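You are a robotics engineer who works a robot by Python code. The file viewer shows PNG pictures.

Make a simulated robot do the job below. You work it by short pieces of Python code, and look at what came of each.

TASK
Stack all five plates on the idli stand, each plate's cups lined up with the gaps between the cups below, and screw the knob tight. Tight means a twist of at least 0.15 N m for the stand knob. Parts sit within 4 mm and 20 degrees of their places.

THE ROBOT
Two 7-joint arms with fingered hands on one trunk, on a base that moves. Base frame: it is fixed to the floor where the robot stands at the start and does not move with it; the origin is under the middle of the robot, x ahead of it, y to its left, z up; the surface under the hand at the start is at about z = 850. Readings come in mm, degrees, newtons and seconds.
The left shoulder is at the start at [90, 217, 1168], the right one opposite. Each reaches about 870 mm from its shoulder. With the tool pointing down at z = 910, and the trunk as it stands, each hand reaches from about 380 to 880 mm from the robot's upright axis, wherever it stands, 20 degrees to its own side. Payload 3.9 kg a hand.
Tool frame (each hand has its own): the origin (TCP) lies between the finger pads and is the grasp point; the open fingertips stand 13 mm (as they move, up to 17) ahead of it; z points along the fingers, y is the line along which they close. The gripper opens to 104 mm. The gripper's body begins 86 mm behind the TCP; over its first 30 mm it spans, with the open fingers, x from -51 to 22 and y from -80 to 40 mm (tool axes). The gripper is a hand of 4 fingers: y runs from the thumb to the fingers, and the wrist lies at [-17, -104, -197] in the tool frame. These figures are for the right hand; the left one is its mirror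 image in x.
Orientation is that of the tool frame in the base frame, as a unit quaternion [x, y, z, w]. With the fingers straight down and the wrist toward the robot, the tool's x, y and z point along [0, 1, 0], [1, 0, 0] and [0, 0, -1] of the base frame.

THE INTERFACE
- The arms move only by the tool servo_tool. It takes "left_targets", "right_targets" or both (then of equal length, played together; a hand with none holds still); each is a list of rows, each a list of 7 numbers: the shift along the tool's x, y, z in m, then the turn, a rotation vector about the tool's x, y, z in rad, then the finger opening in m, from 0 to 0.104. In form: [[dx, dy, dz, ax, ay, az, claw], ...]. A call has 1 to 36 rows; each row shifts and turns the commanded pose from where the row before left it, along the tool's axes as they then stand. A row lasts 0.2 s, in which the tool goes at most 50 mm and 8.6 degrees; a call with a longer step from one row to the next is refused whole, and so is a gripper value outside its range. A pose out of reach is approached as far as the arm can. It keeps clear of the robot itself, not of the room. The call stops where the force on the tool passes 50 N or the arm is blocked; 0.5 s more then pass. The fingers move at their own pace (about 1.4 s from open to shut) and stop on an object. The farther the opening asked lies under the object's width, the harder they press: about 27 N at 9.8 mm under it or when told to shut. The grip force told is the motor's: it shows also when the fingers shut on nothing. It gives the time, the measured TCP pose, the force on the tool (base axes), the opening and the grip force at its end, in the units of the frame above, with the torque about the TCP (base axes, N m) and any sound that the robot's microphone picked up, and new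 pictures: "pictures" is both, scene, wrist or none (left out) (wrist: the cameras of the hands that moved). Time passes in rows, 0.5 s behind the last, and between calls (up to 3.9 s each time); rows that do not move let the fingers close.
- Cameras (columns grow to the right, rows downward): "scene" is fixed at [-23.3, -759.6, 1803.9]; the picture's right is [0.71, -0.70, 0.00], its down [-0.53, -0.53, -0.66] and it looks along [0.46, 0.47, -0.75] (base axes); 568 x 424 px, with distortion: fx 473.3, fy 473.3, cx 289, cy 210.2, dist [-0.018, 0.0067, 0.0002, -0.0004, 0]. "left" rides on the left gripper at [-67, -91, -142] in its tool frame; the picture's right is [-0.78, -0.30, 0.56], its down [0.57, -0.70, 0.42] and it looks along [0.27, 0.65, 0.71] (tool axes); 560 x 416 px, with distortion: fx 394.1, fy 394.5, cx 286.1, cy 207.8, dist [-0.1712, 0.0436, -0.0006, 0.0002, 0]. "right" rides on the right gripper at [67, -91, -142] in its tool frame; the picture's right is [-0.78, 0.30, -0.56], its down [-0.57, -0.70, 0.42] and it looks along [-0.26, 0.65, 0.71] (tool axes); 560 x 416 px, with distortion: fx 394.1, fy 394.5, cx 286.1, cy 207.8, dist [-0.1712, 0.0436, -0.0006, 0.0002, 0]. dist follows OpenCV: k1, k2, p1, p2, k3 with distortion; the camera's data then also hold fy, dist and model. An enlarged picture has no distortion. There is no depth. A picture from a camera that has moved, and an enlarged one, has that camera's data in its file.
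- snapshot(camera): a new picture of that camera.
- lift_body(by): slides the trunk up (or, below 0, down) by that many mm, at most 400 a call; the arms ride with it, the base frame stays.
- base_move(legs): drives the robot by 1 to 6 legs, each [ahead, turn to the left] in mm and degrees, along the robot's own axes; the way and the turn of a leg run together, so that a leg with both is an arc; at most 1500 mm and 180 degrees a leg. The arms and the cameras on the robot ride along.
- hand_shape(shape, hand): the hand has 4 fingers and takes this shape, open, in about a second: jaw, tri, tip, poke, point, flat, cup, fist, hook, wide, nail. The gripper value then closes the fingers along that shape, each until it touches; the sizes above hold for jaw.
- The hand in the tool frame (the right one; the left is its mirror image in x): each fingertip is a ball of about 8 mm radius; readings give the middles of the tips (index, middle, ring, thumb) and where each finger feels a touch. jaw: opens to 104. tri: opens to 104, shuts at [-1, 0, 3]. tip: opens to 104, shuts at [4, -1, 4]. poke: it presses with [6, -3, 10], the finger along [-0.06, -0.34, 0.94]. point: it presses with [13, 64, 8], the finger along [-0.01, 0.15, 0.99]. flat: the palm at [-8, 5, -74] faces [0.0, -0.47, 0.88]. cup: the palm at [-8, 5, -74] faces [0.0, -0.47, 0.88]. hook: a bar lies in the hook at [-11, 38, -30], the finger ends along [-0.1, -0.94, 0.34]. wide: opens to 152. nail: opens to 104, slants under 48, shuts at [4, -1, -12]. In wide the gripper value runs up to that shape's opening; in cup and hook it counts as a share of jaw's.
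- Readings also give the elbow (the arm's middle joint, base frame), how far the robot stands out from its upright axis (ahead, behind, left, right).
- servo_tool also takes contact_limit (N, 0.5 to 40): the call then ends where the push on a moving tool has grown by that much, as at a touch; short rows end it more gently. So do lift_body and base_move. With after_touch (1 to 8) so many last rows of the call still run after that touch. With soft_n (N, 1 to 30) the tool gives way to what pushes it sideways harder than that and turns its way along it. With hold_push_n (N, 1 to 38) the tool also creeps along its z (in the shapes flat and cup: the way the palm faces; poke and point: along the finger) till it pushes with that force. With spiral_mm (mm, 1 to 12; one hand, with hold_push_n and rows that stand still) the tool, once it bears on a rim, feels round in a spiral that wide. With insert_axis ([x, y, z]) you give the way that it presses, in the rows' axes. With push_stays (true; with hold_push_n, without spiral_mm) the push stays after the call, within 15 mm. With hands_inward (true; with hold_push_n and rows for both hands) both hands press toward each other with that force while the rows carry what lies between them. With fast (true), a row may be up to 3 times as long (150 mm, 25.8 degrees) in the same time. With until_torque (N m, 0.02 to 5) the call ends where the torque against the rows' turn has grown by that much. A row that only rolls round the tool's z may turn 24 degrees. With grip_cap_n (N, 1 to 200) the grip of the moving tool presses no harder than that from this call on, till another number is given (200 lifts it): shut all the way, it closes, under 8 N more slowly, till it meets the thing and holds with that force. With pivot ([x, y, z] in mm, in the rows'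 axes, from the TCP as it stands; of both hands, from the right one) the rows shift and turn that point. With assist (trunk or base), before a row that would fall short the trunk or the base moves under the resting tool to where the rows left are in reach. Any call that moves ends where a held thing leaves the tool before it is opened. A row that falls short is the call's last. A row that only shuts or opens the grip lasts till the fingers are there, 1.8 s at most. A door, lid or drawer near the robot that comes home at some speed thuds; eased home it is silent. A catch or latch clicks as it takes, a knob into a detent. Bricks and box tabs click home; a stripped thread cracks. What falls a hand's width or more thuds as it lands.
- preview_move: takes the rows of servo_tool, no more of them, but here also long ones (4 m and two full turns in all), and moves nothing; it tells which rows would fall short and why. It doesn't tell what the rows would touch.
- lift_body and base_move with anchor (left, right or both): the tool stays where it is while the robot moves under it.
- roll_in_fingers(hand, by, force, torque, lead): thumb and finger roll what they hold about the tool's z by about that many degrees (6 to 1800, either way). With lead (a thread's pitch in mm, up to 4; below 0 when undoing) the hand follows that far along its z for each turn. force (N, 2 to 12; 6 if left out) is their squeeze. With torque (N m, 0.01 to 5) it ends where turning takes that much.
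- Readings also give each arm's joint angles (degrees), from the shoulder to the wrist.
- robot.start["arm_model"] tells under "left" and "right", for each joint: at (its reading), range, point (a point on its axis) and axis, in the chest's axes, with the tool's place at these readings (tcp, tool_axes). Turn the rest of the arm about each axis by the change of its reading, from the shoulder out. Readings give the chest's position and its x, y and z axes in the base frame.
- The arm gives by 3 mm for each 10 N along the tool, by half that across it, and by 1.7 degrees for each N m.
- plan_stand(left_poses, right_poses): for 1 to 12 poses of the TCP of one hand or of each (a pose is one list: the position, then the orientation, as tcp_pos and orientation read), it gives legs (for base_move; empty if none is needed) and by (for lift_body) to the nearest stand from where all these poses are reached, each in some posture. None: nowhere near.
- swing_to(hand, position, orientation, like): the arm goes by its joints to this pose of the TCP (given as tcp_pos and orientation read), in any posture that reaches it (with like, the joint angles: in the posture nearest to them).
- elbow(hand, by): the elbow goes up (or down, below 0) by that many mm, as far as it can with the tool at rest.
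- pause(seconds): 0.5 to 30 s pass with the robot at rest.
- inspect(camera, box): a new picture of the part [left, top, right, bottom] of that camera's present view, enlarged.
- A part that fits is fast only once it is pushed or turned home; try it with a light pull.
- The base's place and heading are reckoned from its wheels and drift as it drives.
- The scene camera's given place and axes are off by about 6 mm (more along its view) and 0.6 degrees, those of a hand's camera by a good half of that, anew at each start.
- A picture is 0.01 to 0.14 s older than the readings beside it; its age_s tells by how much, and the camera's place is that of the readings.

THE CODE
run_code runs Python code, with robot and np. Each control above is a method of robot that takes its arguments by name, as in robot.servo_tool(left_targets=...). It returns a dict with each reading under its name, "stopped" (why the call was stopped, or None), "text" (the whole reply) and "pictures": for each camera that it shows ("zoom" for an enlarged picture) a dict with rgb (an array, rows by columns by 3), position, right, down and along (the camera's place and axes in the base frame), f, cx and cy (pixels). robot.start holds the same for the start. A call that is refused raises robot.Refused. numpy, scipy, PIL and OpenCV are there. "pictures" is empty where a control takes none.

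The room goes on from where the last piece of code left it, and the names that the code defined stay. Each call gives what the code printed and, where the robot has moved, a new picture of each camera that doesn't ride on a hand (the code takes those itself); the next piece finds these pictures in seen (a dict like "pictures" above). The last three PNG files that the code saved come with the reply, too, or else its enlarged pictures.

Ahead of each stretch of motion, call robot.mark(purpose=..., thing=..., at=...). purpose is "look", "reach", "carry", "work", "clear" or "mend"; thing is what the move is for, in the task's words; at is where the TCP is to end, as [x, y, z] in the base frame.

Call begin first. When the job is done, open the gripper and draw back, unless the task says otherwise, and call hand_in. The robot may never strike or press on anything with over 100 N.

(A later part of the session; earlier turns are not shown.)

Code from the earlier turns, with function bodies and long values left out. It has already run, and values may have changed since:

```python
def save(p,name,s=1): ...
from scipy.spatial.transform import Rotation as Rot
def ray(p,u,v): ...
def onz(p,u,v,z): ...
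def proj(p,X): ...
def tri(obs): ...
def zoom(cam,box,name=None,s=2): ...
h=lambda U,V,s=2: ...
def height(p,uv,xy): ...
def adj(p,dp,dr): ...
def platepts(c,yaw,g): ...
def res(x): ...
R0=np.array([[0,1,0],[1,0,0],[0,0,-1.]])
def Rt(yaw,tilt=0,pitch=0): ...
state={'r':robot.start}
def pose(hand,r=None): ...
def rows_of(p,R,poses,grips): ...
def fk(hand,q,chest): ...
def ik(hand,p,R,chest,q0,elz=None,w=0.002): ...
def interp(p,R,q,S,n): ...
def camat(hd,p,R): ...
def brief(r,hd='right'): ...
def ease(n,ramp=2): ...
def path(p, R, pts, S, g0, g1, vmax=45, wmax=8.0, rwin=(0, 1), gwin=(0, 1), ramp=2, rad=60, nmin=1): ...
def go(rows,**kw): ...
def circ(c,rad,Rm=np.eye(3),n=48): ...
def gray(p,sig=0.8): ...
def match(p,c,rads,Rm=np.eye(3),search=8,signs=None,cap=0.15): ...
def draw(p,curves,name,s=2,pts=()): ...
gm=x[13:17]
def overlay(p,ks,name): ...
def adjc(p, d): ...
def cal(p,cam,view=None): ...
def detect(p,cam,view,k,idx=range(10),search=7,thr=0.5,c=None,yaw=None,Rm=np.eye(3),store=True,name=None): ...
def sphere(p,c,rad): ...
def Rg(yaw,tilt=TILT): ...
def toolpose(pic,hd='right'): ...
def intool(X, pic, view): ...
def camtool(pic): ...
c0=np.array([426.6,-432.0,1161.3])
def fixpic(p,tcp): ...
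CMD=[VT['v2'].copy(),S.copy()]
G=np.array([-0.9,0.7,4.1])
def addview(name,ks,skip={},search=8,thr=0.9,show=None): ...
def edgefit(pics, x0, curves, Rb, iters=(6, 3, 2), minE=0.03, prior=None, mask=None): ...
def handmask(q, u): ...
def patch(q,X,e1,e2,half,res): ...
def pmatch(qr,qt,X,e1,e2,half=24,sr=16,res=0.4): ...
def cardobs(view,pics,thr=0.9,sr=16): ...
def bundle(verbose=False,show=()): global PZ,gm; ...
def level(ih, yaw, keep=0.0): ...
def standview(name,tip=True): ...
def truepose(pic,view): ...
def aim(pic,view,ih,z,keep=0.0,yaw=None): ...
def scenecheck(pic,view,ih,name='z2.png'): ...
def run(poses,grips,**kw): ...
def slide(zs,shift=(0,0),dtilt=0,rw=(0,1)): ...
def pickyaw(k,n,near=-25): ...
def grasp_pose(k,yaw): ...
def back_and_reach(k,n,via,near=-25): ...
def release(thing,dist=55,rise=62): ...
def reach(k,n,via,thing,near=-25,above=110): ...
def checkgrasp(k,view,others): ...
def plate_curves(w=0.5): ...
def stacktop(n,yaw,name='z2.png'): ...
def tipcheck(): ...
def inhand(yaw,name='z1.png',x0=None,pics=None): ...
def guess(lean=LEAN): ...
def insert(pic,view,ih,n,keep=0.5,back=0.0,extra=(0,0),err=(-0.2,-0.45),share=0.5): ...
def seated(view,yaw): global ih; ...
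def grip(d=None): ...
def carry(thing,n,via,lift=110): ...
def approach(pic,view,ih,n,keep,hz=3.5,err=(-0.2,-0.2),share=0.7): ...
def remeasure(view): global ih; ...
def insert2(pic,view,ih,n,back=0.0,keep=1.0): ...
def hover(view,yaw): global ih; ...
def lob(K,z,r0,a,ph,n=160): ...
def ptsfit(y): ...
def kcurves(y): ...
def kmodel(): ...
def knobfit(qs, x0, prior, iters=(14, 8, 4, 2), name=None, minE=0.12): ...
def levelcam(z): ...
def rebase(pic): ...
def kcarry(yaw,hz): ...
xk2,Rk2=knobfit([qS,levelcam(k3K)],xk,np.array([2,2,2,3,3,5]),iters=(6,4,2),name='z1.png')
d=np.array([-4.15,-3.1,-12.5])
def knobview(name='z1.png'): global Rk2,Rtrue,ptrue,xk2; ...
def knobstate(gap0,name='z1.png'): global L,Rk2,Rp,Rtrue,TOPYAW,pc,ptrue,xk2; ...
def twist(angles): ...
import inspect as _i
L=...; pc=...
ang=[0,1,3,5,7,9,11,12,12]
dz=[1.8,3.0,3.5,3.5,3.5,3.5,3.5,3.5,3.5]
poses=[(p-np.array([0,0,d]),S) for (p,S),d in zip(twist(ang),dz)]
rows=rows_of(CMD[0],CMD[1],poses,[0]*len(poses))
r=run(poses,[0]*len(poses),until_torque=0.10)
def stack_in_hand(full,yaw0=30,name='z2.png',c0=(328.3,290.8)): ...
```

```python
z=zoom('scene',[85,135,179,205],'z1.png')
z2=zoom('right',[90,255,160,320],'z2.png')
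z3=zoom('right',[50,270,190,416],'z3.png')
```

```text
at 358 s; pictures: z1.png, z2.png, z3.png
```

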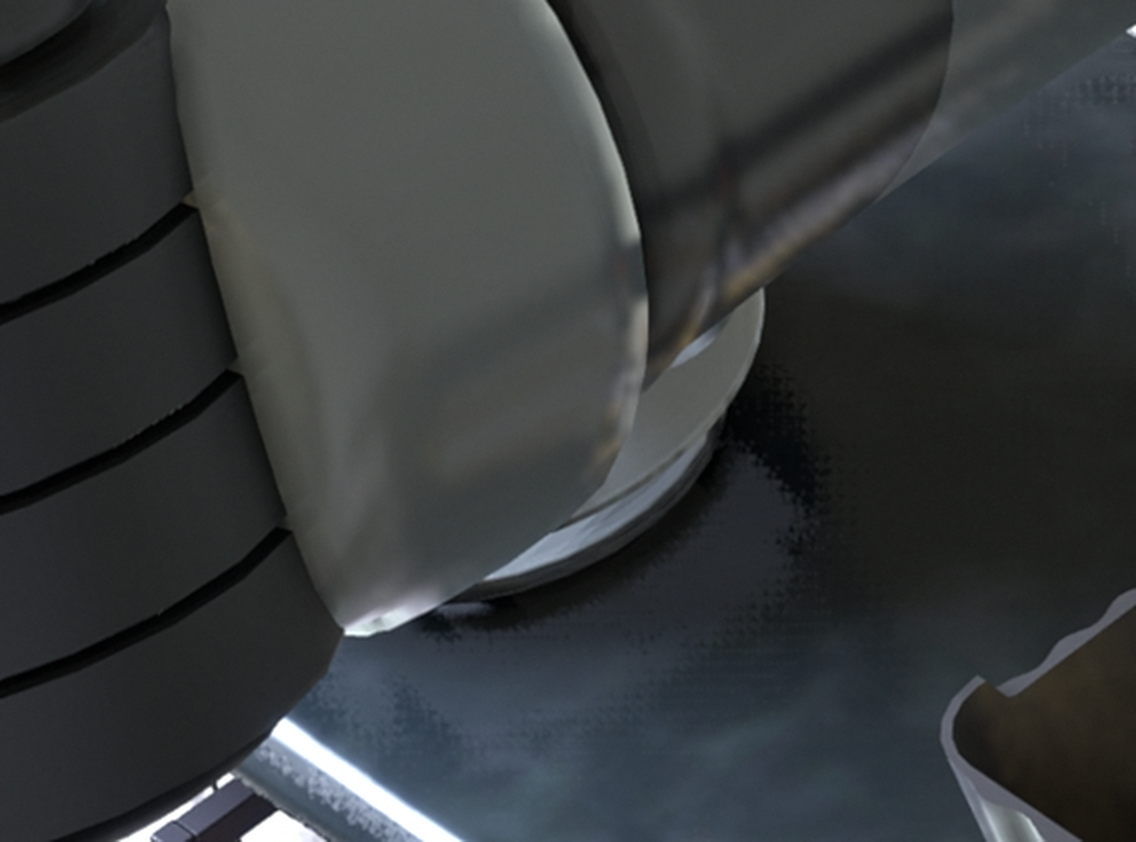

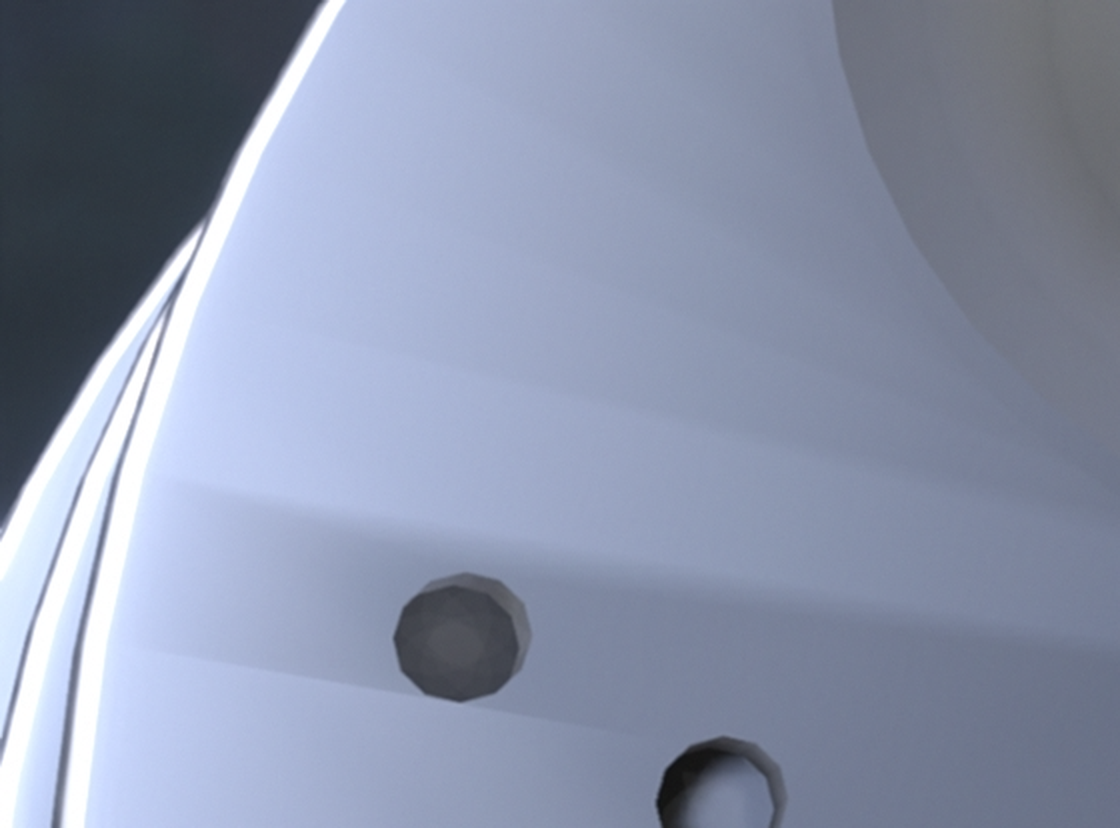

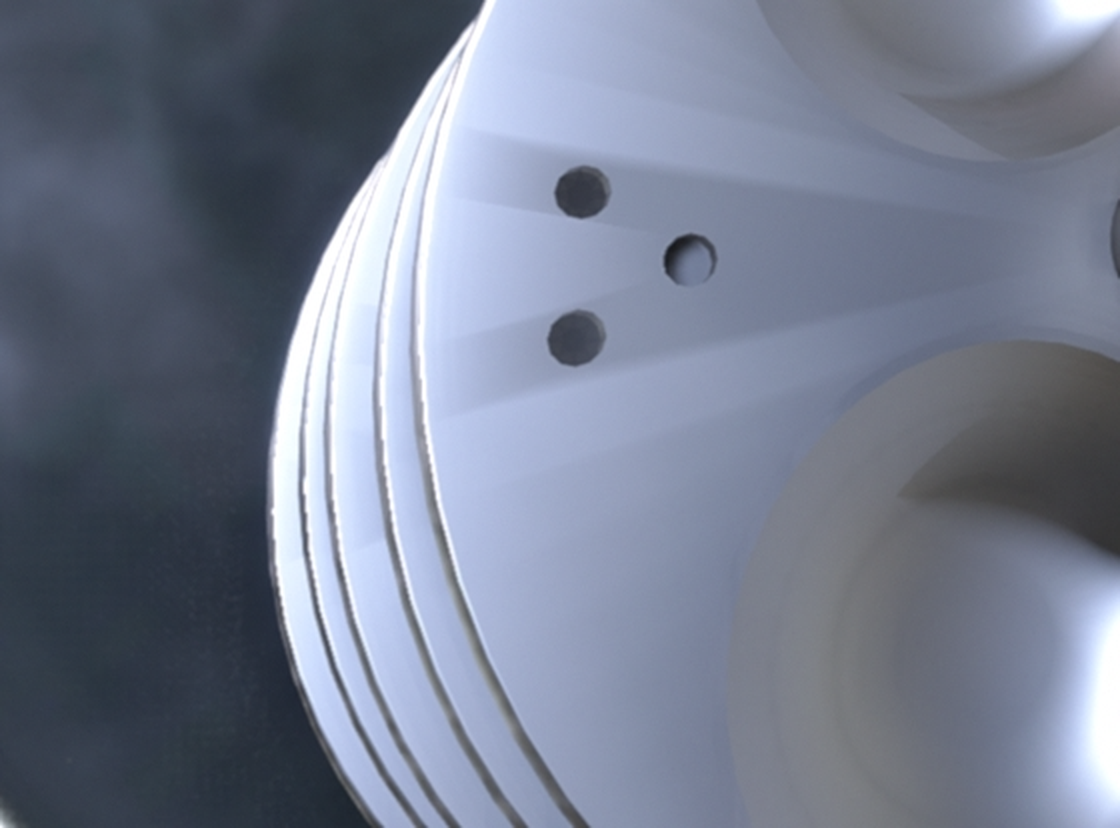

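```python
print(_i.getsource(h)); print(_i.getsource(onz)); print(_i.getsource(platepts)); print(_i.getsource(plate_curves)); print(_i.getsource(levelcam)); print(gm)
q=levelcam(z3); print(q['rgb'].shape)
def ang(uv,n):
    X=onz(q,h(*uv),pc[2]-27*(4-n)); d=L.T@(np.ravel(X)-pc); return round(float(np.degrees(np.arctan2(d[1],d[0])))%120,1), round(float(np.hypot(d[0],d[1])),1)
print('top',ang((470,131),4),ang((450,416),4),' third',ang((368,305),2),ang((360,547),2))
qs_=cal(z,'scene'); c0=np.array([328.4,291.2,882.3])
cur=[]
for y in (38.2,25.0):
    Rm=Rot.from_euler('z',y,degrees=True).as_matrix()
    cur=[proj(qs_,c0+circ(np.array(c_,float),rad,n=n_)@Rm.T) for c_,rad,n_,_,_ in plate_curves()]
    draw(qs_,cur,'z1.png' if y>30 else 'z2.png')
```

```text
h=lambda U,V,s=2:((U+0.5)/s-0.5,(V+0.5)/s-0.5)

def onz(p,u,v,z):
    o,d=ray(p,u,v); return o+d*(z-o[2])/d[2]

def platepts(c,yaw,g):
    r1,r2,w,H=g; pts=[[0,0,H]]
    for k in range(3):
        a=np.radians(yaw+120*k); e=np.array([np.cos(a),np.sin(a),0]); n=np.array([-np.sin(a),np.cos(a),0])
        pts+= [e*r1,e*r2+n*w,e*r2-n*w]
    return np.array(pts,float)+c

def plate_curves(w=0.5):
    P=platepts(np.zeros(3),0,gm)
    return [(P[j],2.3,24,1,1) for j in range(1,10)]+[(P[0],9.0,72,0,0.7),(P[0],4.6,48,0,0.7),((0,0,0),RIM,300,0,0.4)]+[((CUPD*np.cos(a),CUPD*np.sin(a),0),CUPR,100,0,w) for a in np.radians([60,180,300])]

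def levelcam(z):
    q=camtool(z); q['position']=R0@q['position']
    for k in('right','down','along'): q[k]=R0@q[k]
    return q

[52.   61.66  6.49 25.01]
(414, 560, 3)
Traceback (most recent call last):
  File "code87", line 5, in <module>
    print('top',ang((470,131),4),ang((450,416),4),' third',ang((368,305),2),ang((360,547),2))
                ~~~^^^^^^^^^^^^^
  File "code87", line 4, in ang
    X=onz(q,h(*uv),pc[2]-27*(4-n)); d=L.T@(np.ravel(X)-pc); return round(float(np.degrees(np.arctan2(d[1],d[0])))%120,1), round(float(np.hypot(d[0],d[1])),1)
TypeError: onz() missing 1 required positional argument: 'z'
at 358 s; pictures: none, as the robot has not moved
```

```python
def ang(uv,n):
    X=onz(q,*h(*uv),pc[2]-27*(4-n)); d=L.T@(np.ravel(X)-pc); return round(float(np.degrees(np.arctan2(d[1],d[0])))%120,1), round(float(np.hypot(d[0],d[1])),1)
print('top',ang((470,131),4),ang((450,416),4),' third',ang((368,305),2),ang((360,547),2))
qs_=cal(z,'scene'); c0=np.array([328.4,291.2,882.3])
for y in (38.2,25.0):
    Rm=Rot.from_euler('z',y,degrees=True).as_matrix()
    cur=[proj(qs_,c0+circ(np.array(c_,float),rad,n=n_)@Rm.T) for c_,rad,n_,_,_ in plate_curves()]
    draw(qs_,cur,'z1.png' if y>30 else 'z2.png')
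from PIL import Image
a=np.array(z3['rgb']).astype(float)[60:340,125:260]; a=np.clip((a-150)*2.6,0,255).astype(np.uint8); Image.fromarray(a).resize((135*4,280*4),Image.BICUBIC).save('z3.png')
```

```text
top (20.8, 72.4) (40.2, 72.5)  third (24.6, 72.1) (44.2, 72.6)
at 358 s; pictures: z1.png, z2.png, z3.png
```

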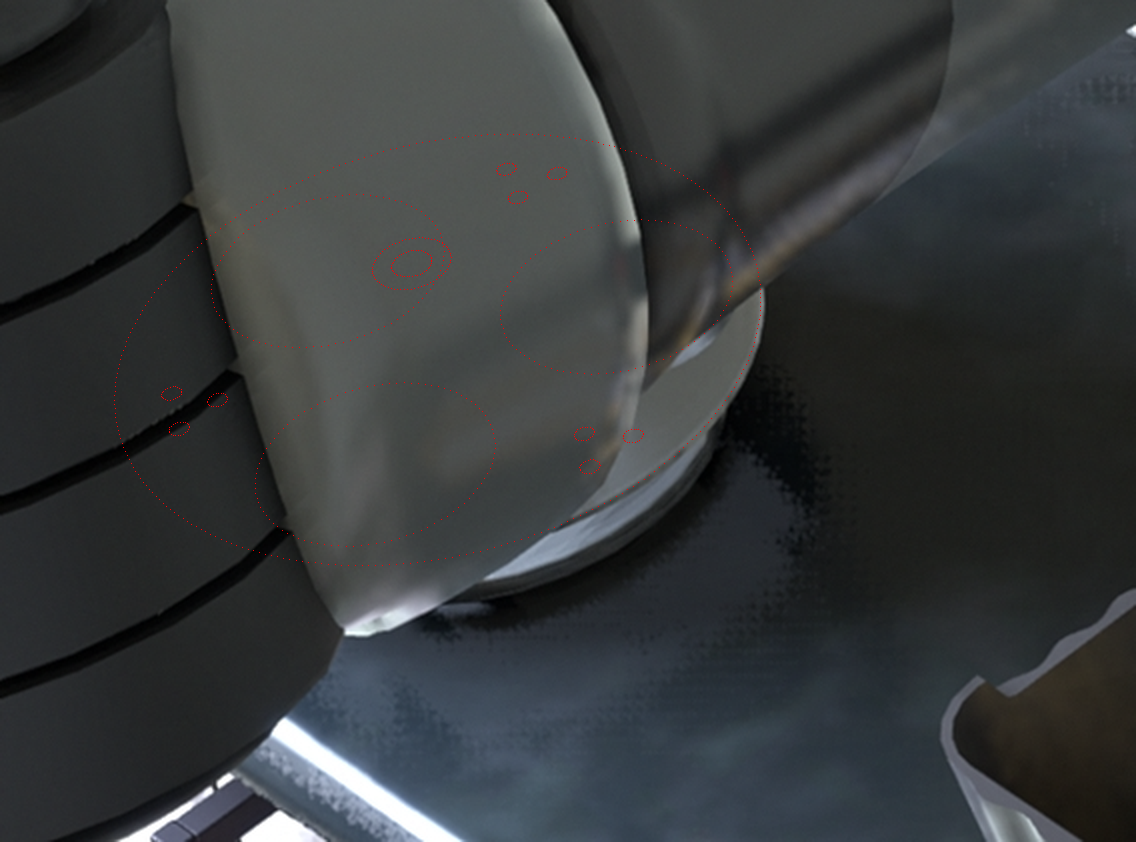

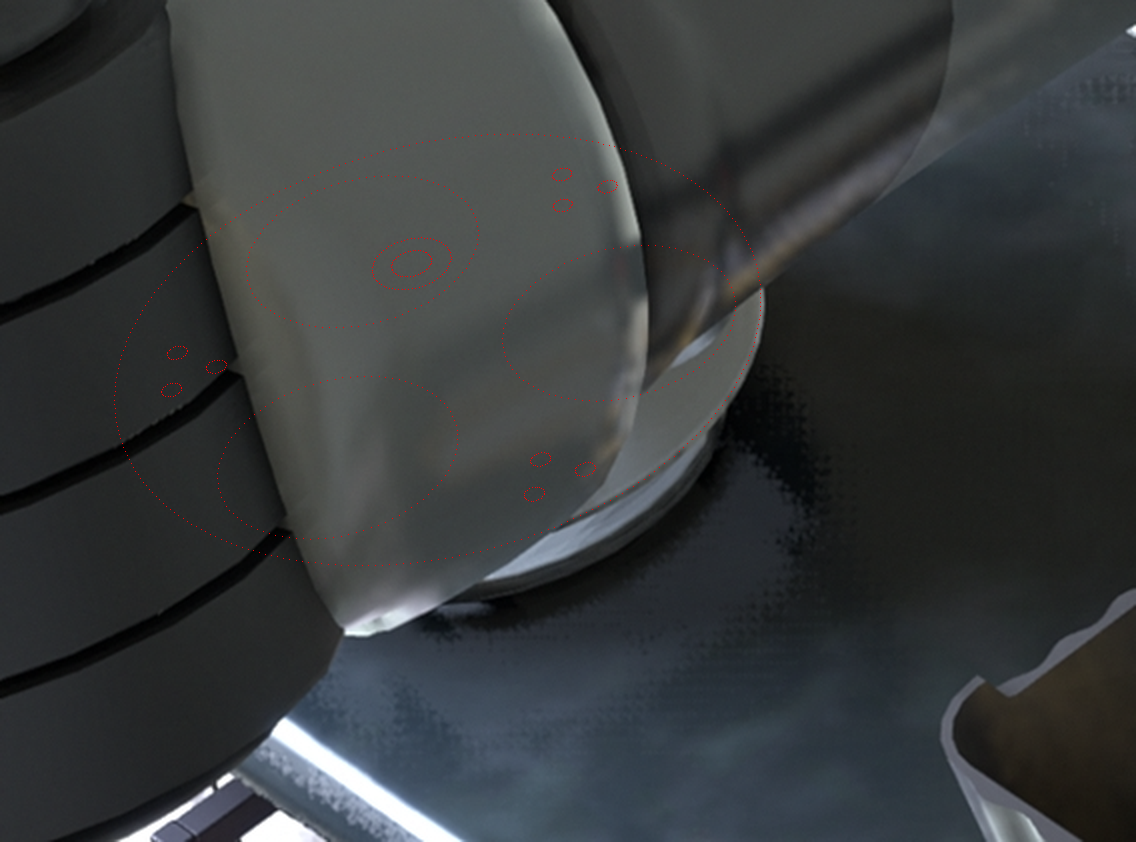

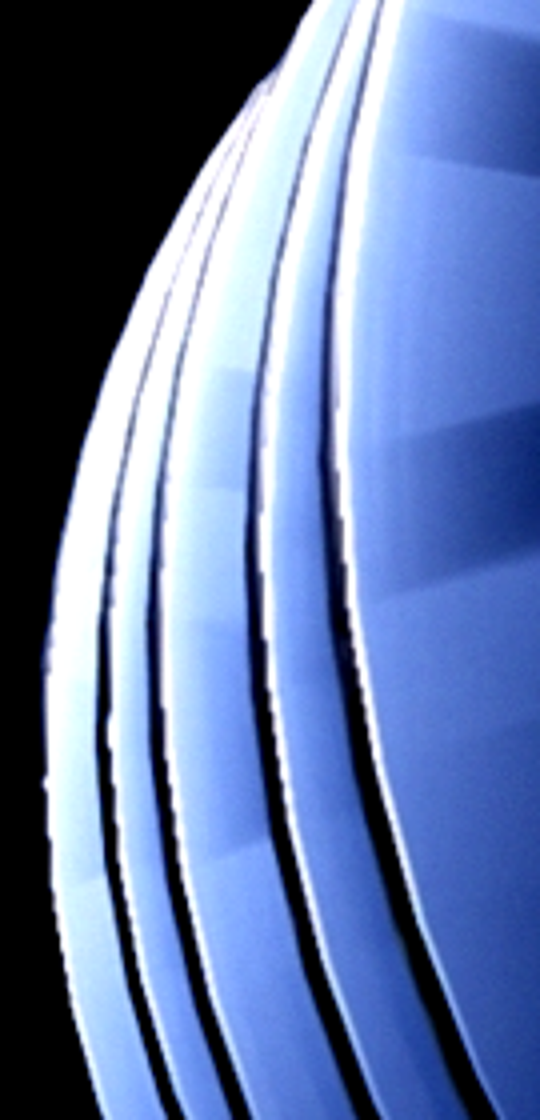

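```python
print('G',G,'bottom plate band edge',ang((293,561),0))
GT=np.array([-1.5,0.5,3.5]); KN=np.array([328.4,291.2,1039.8]); S=Rt(72,0)
tgt=KN-S@GT; up=tgt+[0,0,20]
p0,Ra=CMD[0].copy(),CMD[1].copy()
print('yaw check',np.degrees(np.arctan2(S[1,1],S[0,1])),np.degrees(np.arctan2(Ra[1,1],Ra[0,1])))
rows,poses=path(p0+[0,0,2.5],Ra,[up],S,60,60,ramp=2)
poses=[(p0+[0,0,2.0],Ra),(p0+[0,0,2.5],Ra)]+poses; grips=[45,55]+[60]*(len(poses)-2)
print(len(poses)); print(robot.preview_move(right_targets=rows_of(p0,Ra,poses,grips))['text'][:300])
robot.mark(purpose='mend',thing='stand knob',at=[float(v) for v in tgt])
r=run(poses,grips)
r=robot.hand_shape(shape='tri',hand='right'); state['r']=r; brief(r)
k=robot.snapshot(camera='right')['pictures']['right']; save(k,'z1.png',2)
pc,Rp,L,qs=stack_in_hand(k,yaw0=30.4,c0=(328.4,291.2)); ax=L.T@Rp[:,0]; print('top plate yaw %.1f'%np.degrees(np.arctan2(ax[1],ax[0])), 'toolpose',toolpose(k)[0])
```

```text
G [-0.9  0.7  4.1] bottom plate band edge (41.1, 72.2)
yaw check 72.0 28.899999999999995
10
every row is in reach
right fingertips at the last pose, as now bent (base frame): [[324.0, 310.0, 1060.0], [336.0, 286.0, 1121.0], [354.0, 278.0, 1128.0], [318.0, 274.0, 1062.0]]
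t 361.7 stop None tcp [ 328.2  292.3 1063.7] G [ 329.26  292.7  1059.6 ] F [-0.9, 0.2, 0.3] M [-0.01, 0.05, 0.02] w 58.4 gf 0.0 elbow [373.5, -147.4, 1349.1] q [90.0, 8.5, -94.2, 103.7, 48.3, -45.9, 60.6] chest z 1353.9
   tips [[10.2, 37.4, 4.2], [-11.4, -3.1, -45.3], [-30.1, -7.5, -54.3], [-0.1, -38.6, 1.7]] {"right joints allow a turn about the tool's z of": [70.0, -30.0]}
   cmd [ 326.82  291.19 1063.3 ] read-cmd [1.38 1.11 0.4 ] rot [0.15 0.21 0.05]
t 362.6 stop None tcp [ 328.2  292.5 1063.6] G [ 329.26  292.9  1059.5 ] F [0.6, 0.7, 0.7] M [-0.01, -0.01, -0.03] w 101.1 gf 0.0 elbow [373.5, -147.4, 1349.1] q [89.9, 8.5, -94.2, 103.7, 48.3, -46.0, 60.7] chest z 1353.8
   tips [[12.3, 57.5, 3.5], [-10.8, 55.1, 4.1], [-30.1, -7.5, -54.3], [-0.6, -59.0, 0.9]] {}
plate [ -0.91  -0.68 -73.86  -0.19  -0.41   2.92] centre base [327.7  292.2  990.68] n 789 0.29363351292988354
top plate yaw 30.3 toolpose [ 327.72  293.27 1064.54]
at 363 s; pictures: scene, z1.png, z2.png
```

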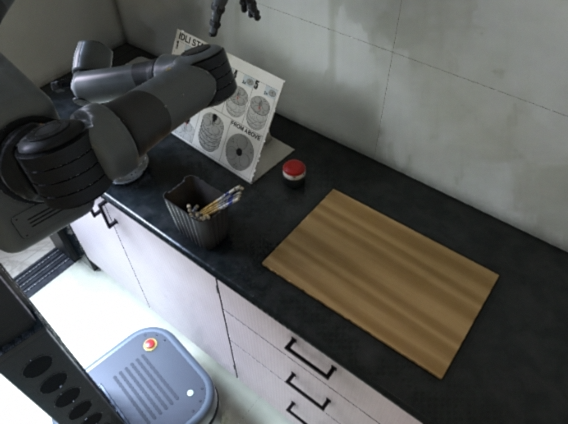

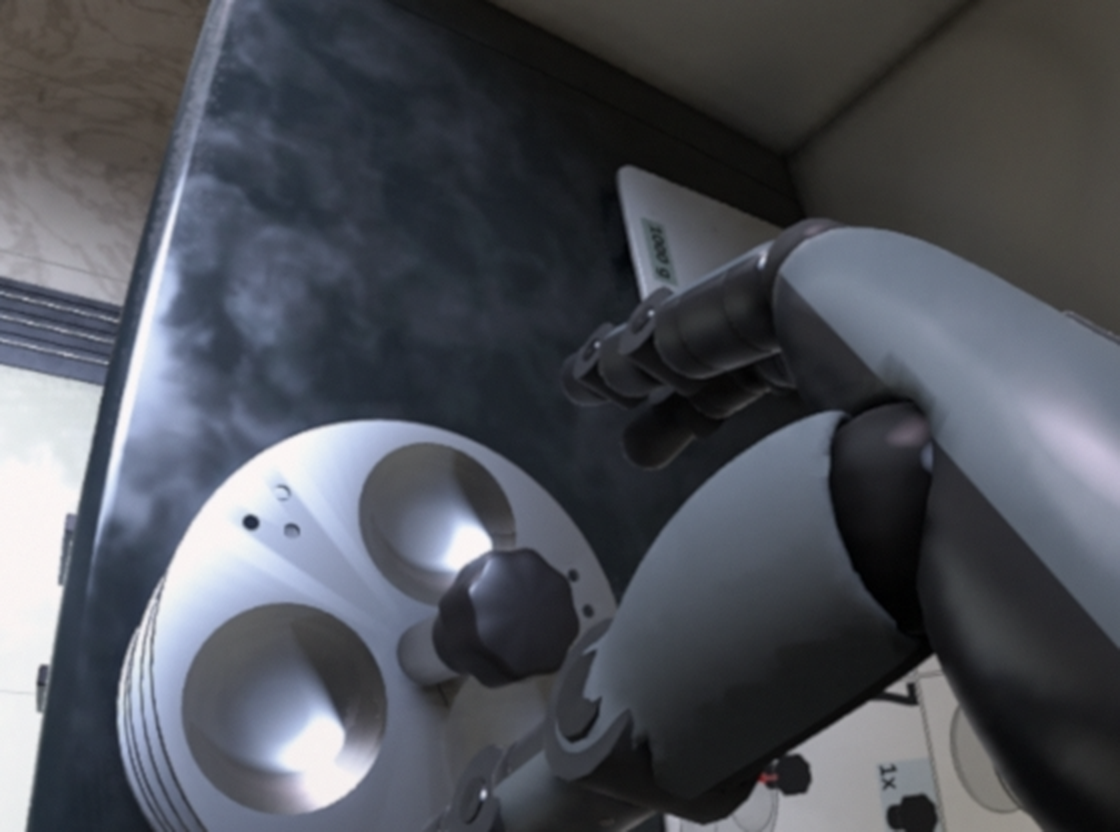

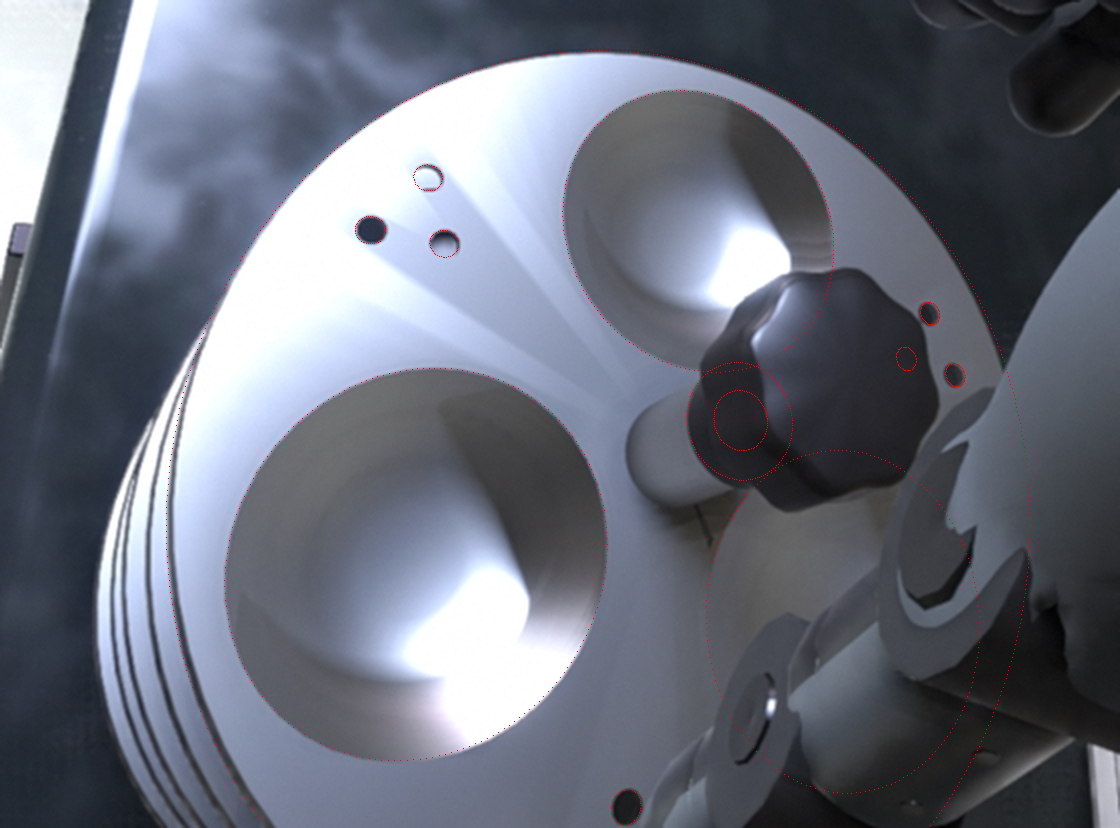

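```python
TOPYAW=30.3; knobstate(0.6)
hm=R0.T@(xk2[:3]+[0,0,23.5]); d=hm-GT; d[2]-=0.5; print('shift in tool',d)
tgt=CMD[0]+CMD[1]@d; S=CMD[1].copy(); p0=CMD[0].copy()
robot.mark(purpose='reach',thing='stand knob',at=[float(v) for v in tgt])
poses=[(p0+(tgt-p0)*t,S) for t in (0.15,0.45,0.75,0.93,1,1,1,1)]; grips=[90,75,60,48,40,20,0,0]
r=run(poses,grips,grip_cap_n=26); knobstate(0.6)
```

```text
plate [ -0.92  -0.68 -73.83  -0.23  -0.39   3.02] centre base [327.7  292.19 990.71] n 793 0.28624445292791123
top plate yaw 30.3 tool yaw 71.8
Traceback (most recent call last):
  File "code90", line 1, in <module>
    TOPYAW=30.3; knobstate(0.6)
                 ~~~~~~~~~^^^^^
  File "code75", line 10, in knobstate
    with contextlib.redirect_stdout(io.StringIO()) as f: xx,RR=knobfit([levelcam(kK)],np.r_[c,0,0,y],np.array([1,1,2,0.01,0.01,30]),iters=(16,10,6,4))
                                                               ~~~~~~~^^^^^^^^^^^^^^^^^^^^^^^^^^^^^^^^^^^^^^^^^^^^^^^^^^^^^^^^^^^^^^^^^^^^^^^^^^^^^^^^
  File "code66", line 7, in knobfit
    top,low,nb,nt=kmodel(); x=np.array(x0,float); W=lambda y,P:y[:3]+P@Rot.from_rotvec(np.radians(y[3:])).as_matrix().T
                  ~~~~~~^^
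  File "code66", line 4, in kmodel
    return lob((0,0),KH,KN[3],KN[4],0,192),lob((0,0),KL,KN[3],KN[4],0,192),circ(np.zeros(3),KN[7],n=96),circ(np.array([0,0,KL]),KN[7],n=96)
                        ~~^^^
IndexError: index 3 is out of bounds for axis 0 with size 3
at 363 s; pictures: z3.png, z2.png
```

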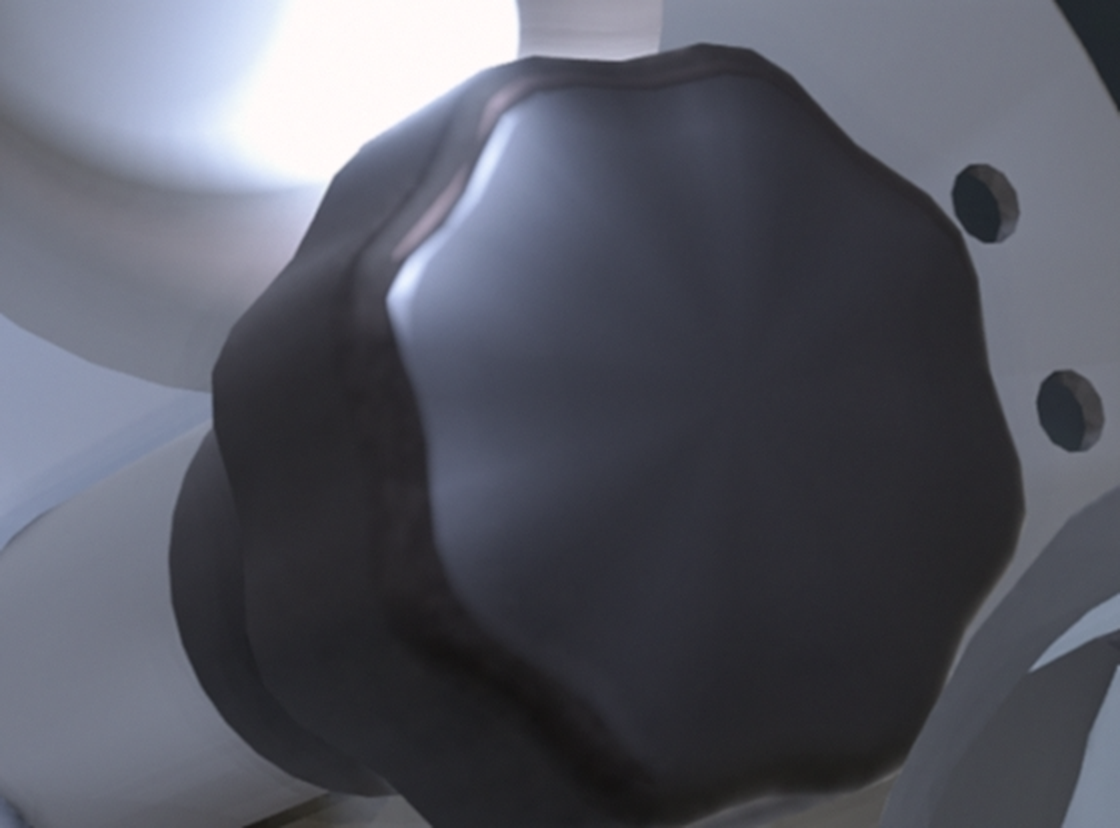

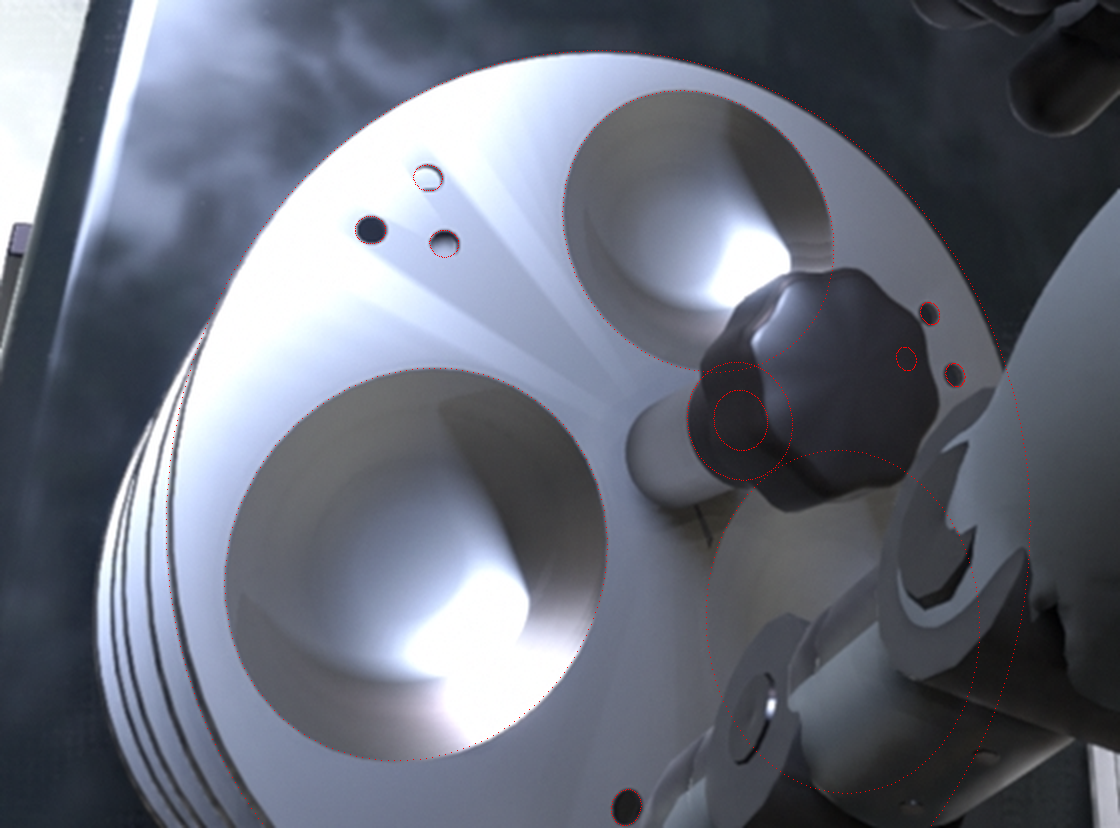

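```python
KN=np.array([531.2,-611.64,887.31,15.85,0.67,8.89,857.83,9.88,875.33])
TOPYAW=30.3; knobstate(0.6)
hm=R0.T@(xk2[:3]+[0,0,23.5]); d=hm-GT; d[2]-=0.5; print('shift in tool',d)
assert np.linalg.norm(d[:2])<3 and 18<d[2]<23
tgt=CMD[0]+CMD[1]@d; S=CMD[1].copy(); p0=CMD[0].copy()
robot.mark(purpose='reach',thing='stand knob',at=[float(v) for v in tgt])
poses=[(p0+(tgt-p0)*t,S) for t in (0.15,0.45,0.75,0.93,1,1,1,1)]; grips=[90,75,60,48,40,20,0,0]
r=run(poses,grips,grip_cap_n=26); knobstate(0.6)
```

```text
plate [ -0.9   -0.69 -73.9   -0.17  -0.38   6.03] centre base [327.71 292.2  990.64] n 794 0.27914014574075285
top plate yaw 30.3 tool yaw 71.8
knob bottom [ -0.99  -1.3  -48.98] lean [0.41 0.05] yaw 14.3 n 380 med 0.44 sd [0.09 0.08 0.21 0.02 0.19 0.38]
gap to hub -0.09 knob off plate axis [ 0.68 -0.28] knob yaw mod 45: 41.1 head middle in tool [-1.3  -0.99 25.48]
shift in tool [ 0.2  -1.49 21.48]
t 365.7 stop None tcp [ 325.3  291.6 1042. ] G [ 326.36  292.   1037.9 ] F [0.2, 0.1, -0.5] M [0.0, -0.01, 0.04] w 21.2 gf 26.2 elbow [371.0, -146.1, 1333.6] q [87.3, 7.5, -96.2, 102.4, 44.8, -45.2, 61.7] chest z 1353.8
   tips [[8.0, 18.6, 4.1], [-10.9, 20.0, 3.9], [-29.3, -7.4, -61.6], [0.0, -19.0, 1.7]] {'right_mean force': [-0.22, 0.81, 0.07], 'right_touch': [[5.9, 14.1, 3.7], [-8.4, 15.7, 3.2], None, [-0.6, -14.3, 2.9]], "right joints allow a turn about the tool's z of": [70.0, -20.0]}
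   cmd [ 326.17  289.83 1041.82] read-cmd [-0.87  1.77  0.18] rot [ 0.15  0.21 -0.06]
plate [  1.06  -2.72 -51.81  -0.02  -0.01   3.03] centre base [328.06 292.55 989.53] n 641 0.24415995068288723
top plate yaw 30.3 tool yaw 71.8
knob bottom [  0.93  -3.17 -26.59] lean [ 0. -0.] yaw 13.8 n 132 med 0.24 sd [0.28 0.18 0.5  0.02 0.02 0.54]
gap to hub 0.22 knob off plate axis [ 0.5  -0.29] knob yaw mod 45: 40.7 head middle in tool [-3.17  0.93  3.09]
at 366 s; pictures: scene, z3.png, z2.png, z1.png
```

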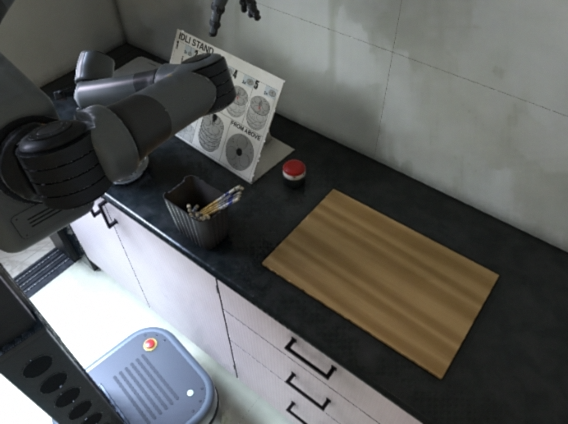

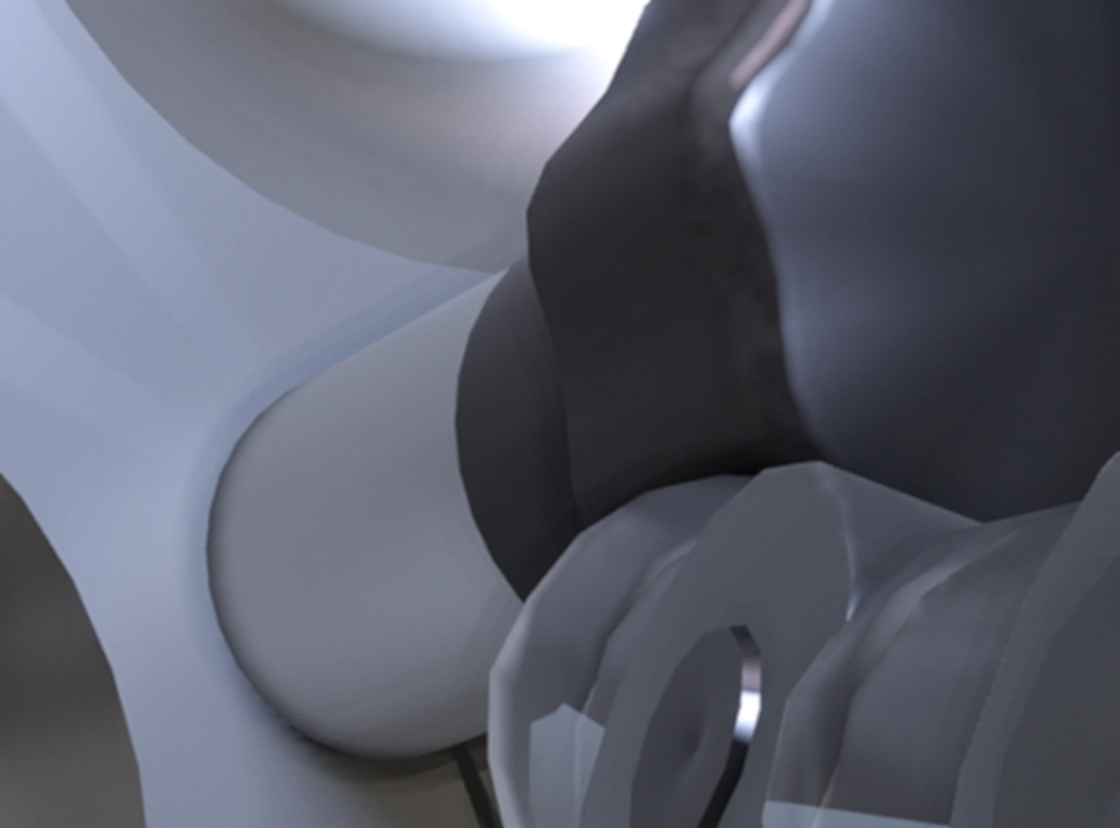

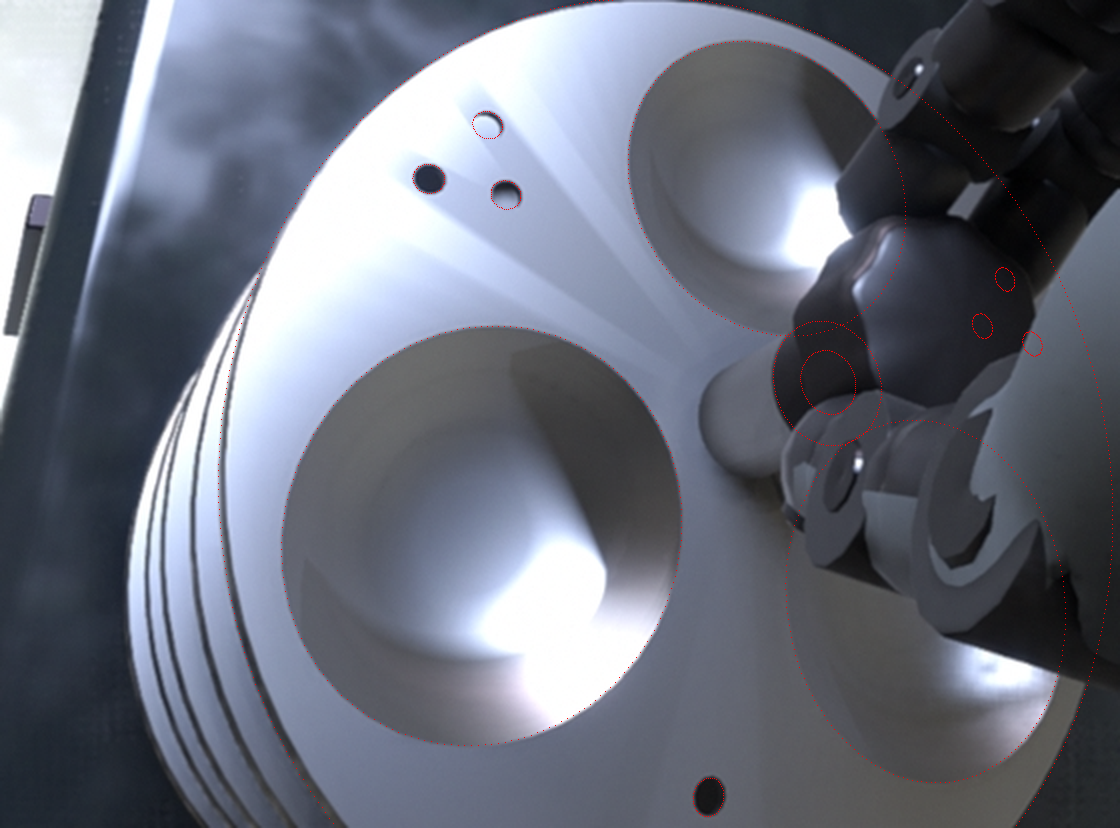

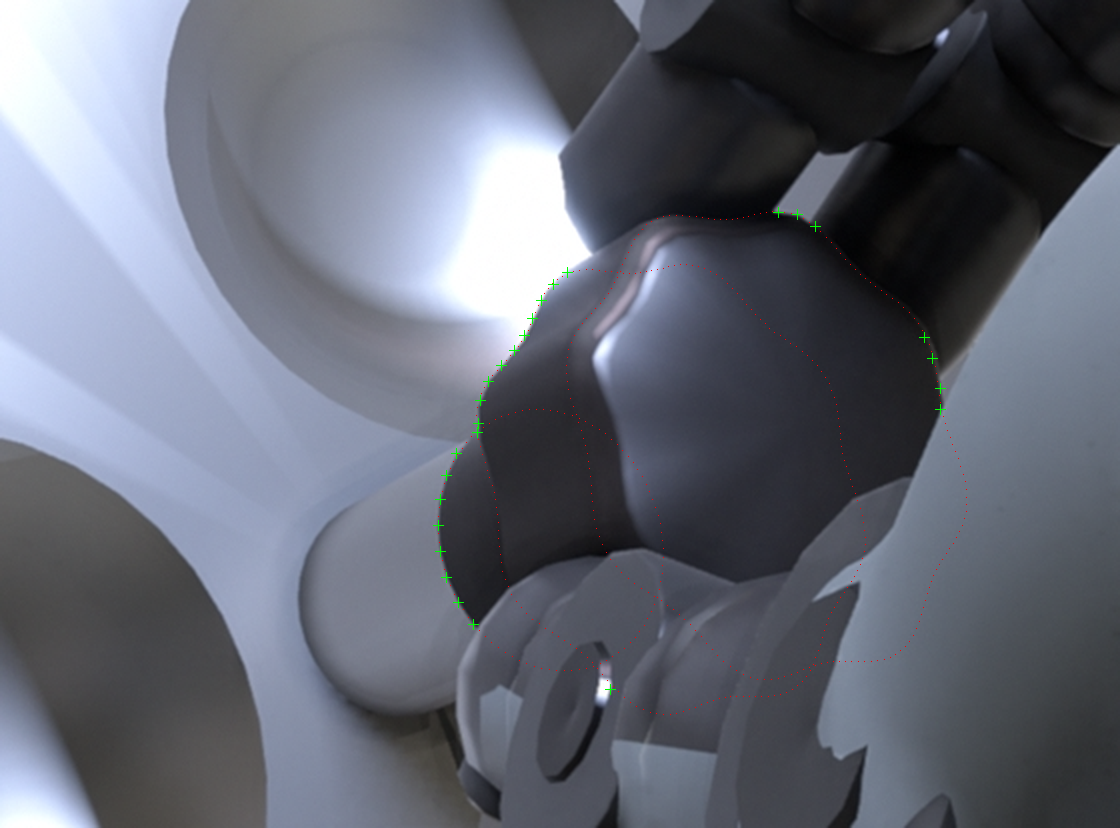

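```python
ang_=[0,0.5]+list(np.arange(2,24.1,2))+[24]; dz=[1.6,3.0]+[3.2]*13
poses=[(p-np.array([0,0,d]),S) for (p,S),d in zip(twist(ang_),dz)]
robot.mark(purpose='work',thing='stand knob',at=[float(v) for v in poses[-1][0]])
r=run(poses,[0]*len(poses),until_torque=0.27)
TOPYAW=29; knobstate(0.3)
```

```text
t 370.4 stop None tcp [ 327.9  291.7 1042.4] G [ 329.05  291.65 1038.3 ] F [1.7, 3.4, 3.9] M [-0.01, -0.05, 0.28] w 20.9 gf 25.6 elbow [360.1, -130.0, 1308.9] q [84.8, 2.7, -94.7, 102.3, 36.8, -64.2, 85.1] chest z 1347.8
   tips [[8.3, 16.0, 2.7], [-11.0, 20.8, 4.1], [-29.9, -3.8, -64.0], [-1.2, -19.3, 2.1]] {'right_touch': [[5.2, 13.1, 4.0], [-9.4, 16.4, 3.6], None, [-1.2, -13.5, 3.6]], "right joints allow a turn about the tool's z of": [40.0, -50.0]}
   cmd [ 326.49  291.17 1038.62] read-cmd [1.41 0.53 3.78] rot [ 0.28 -0.23  0.42]
plate [  0.61  -4.08 -51.44   0.09   0.09  -1.37] centre base [331.29 292.34 990.3 ] n 598 0.21843908908626813
top plate yaw 24.6 tool yaw 48.4
knob bottom [  0.4   -4.46 -25.41] lean [ 0. -0.] yaw 23.9 n 130 med 0.51 sd [0.27 0.19 0.5  0.02 0.02 0.75]
gap to hub 1.03 knob off plate axis [ 0.02 -0.51] knob yaw mod 45: 27.3 head middle in tool [-4.46  0.4   1.91]
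at 370 s; pictures: scene, z3.png, z2.png, z1.png
```

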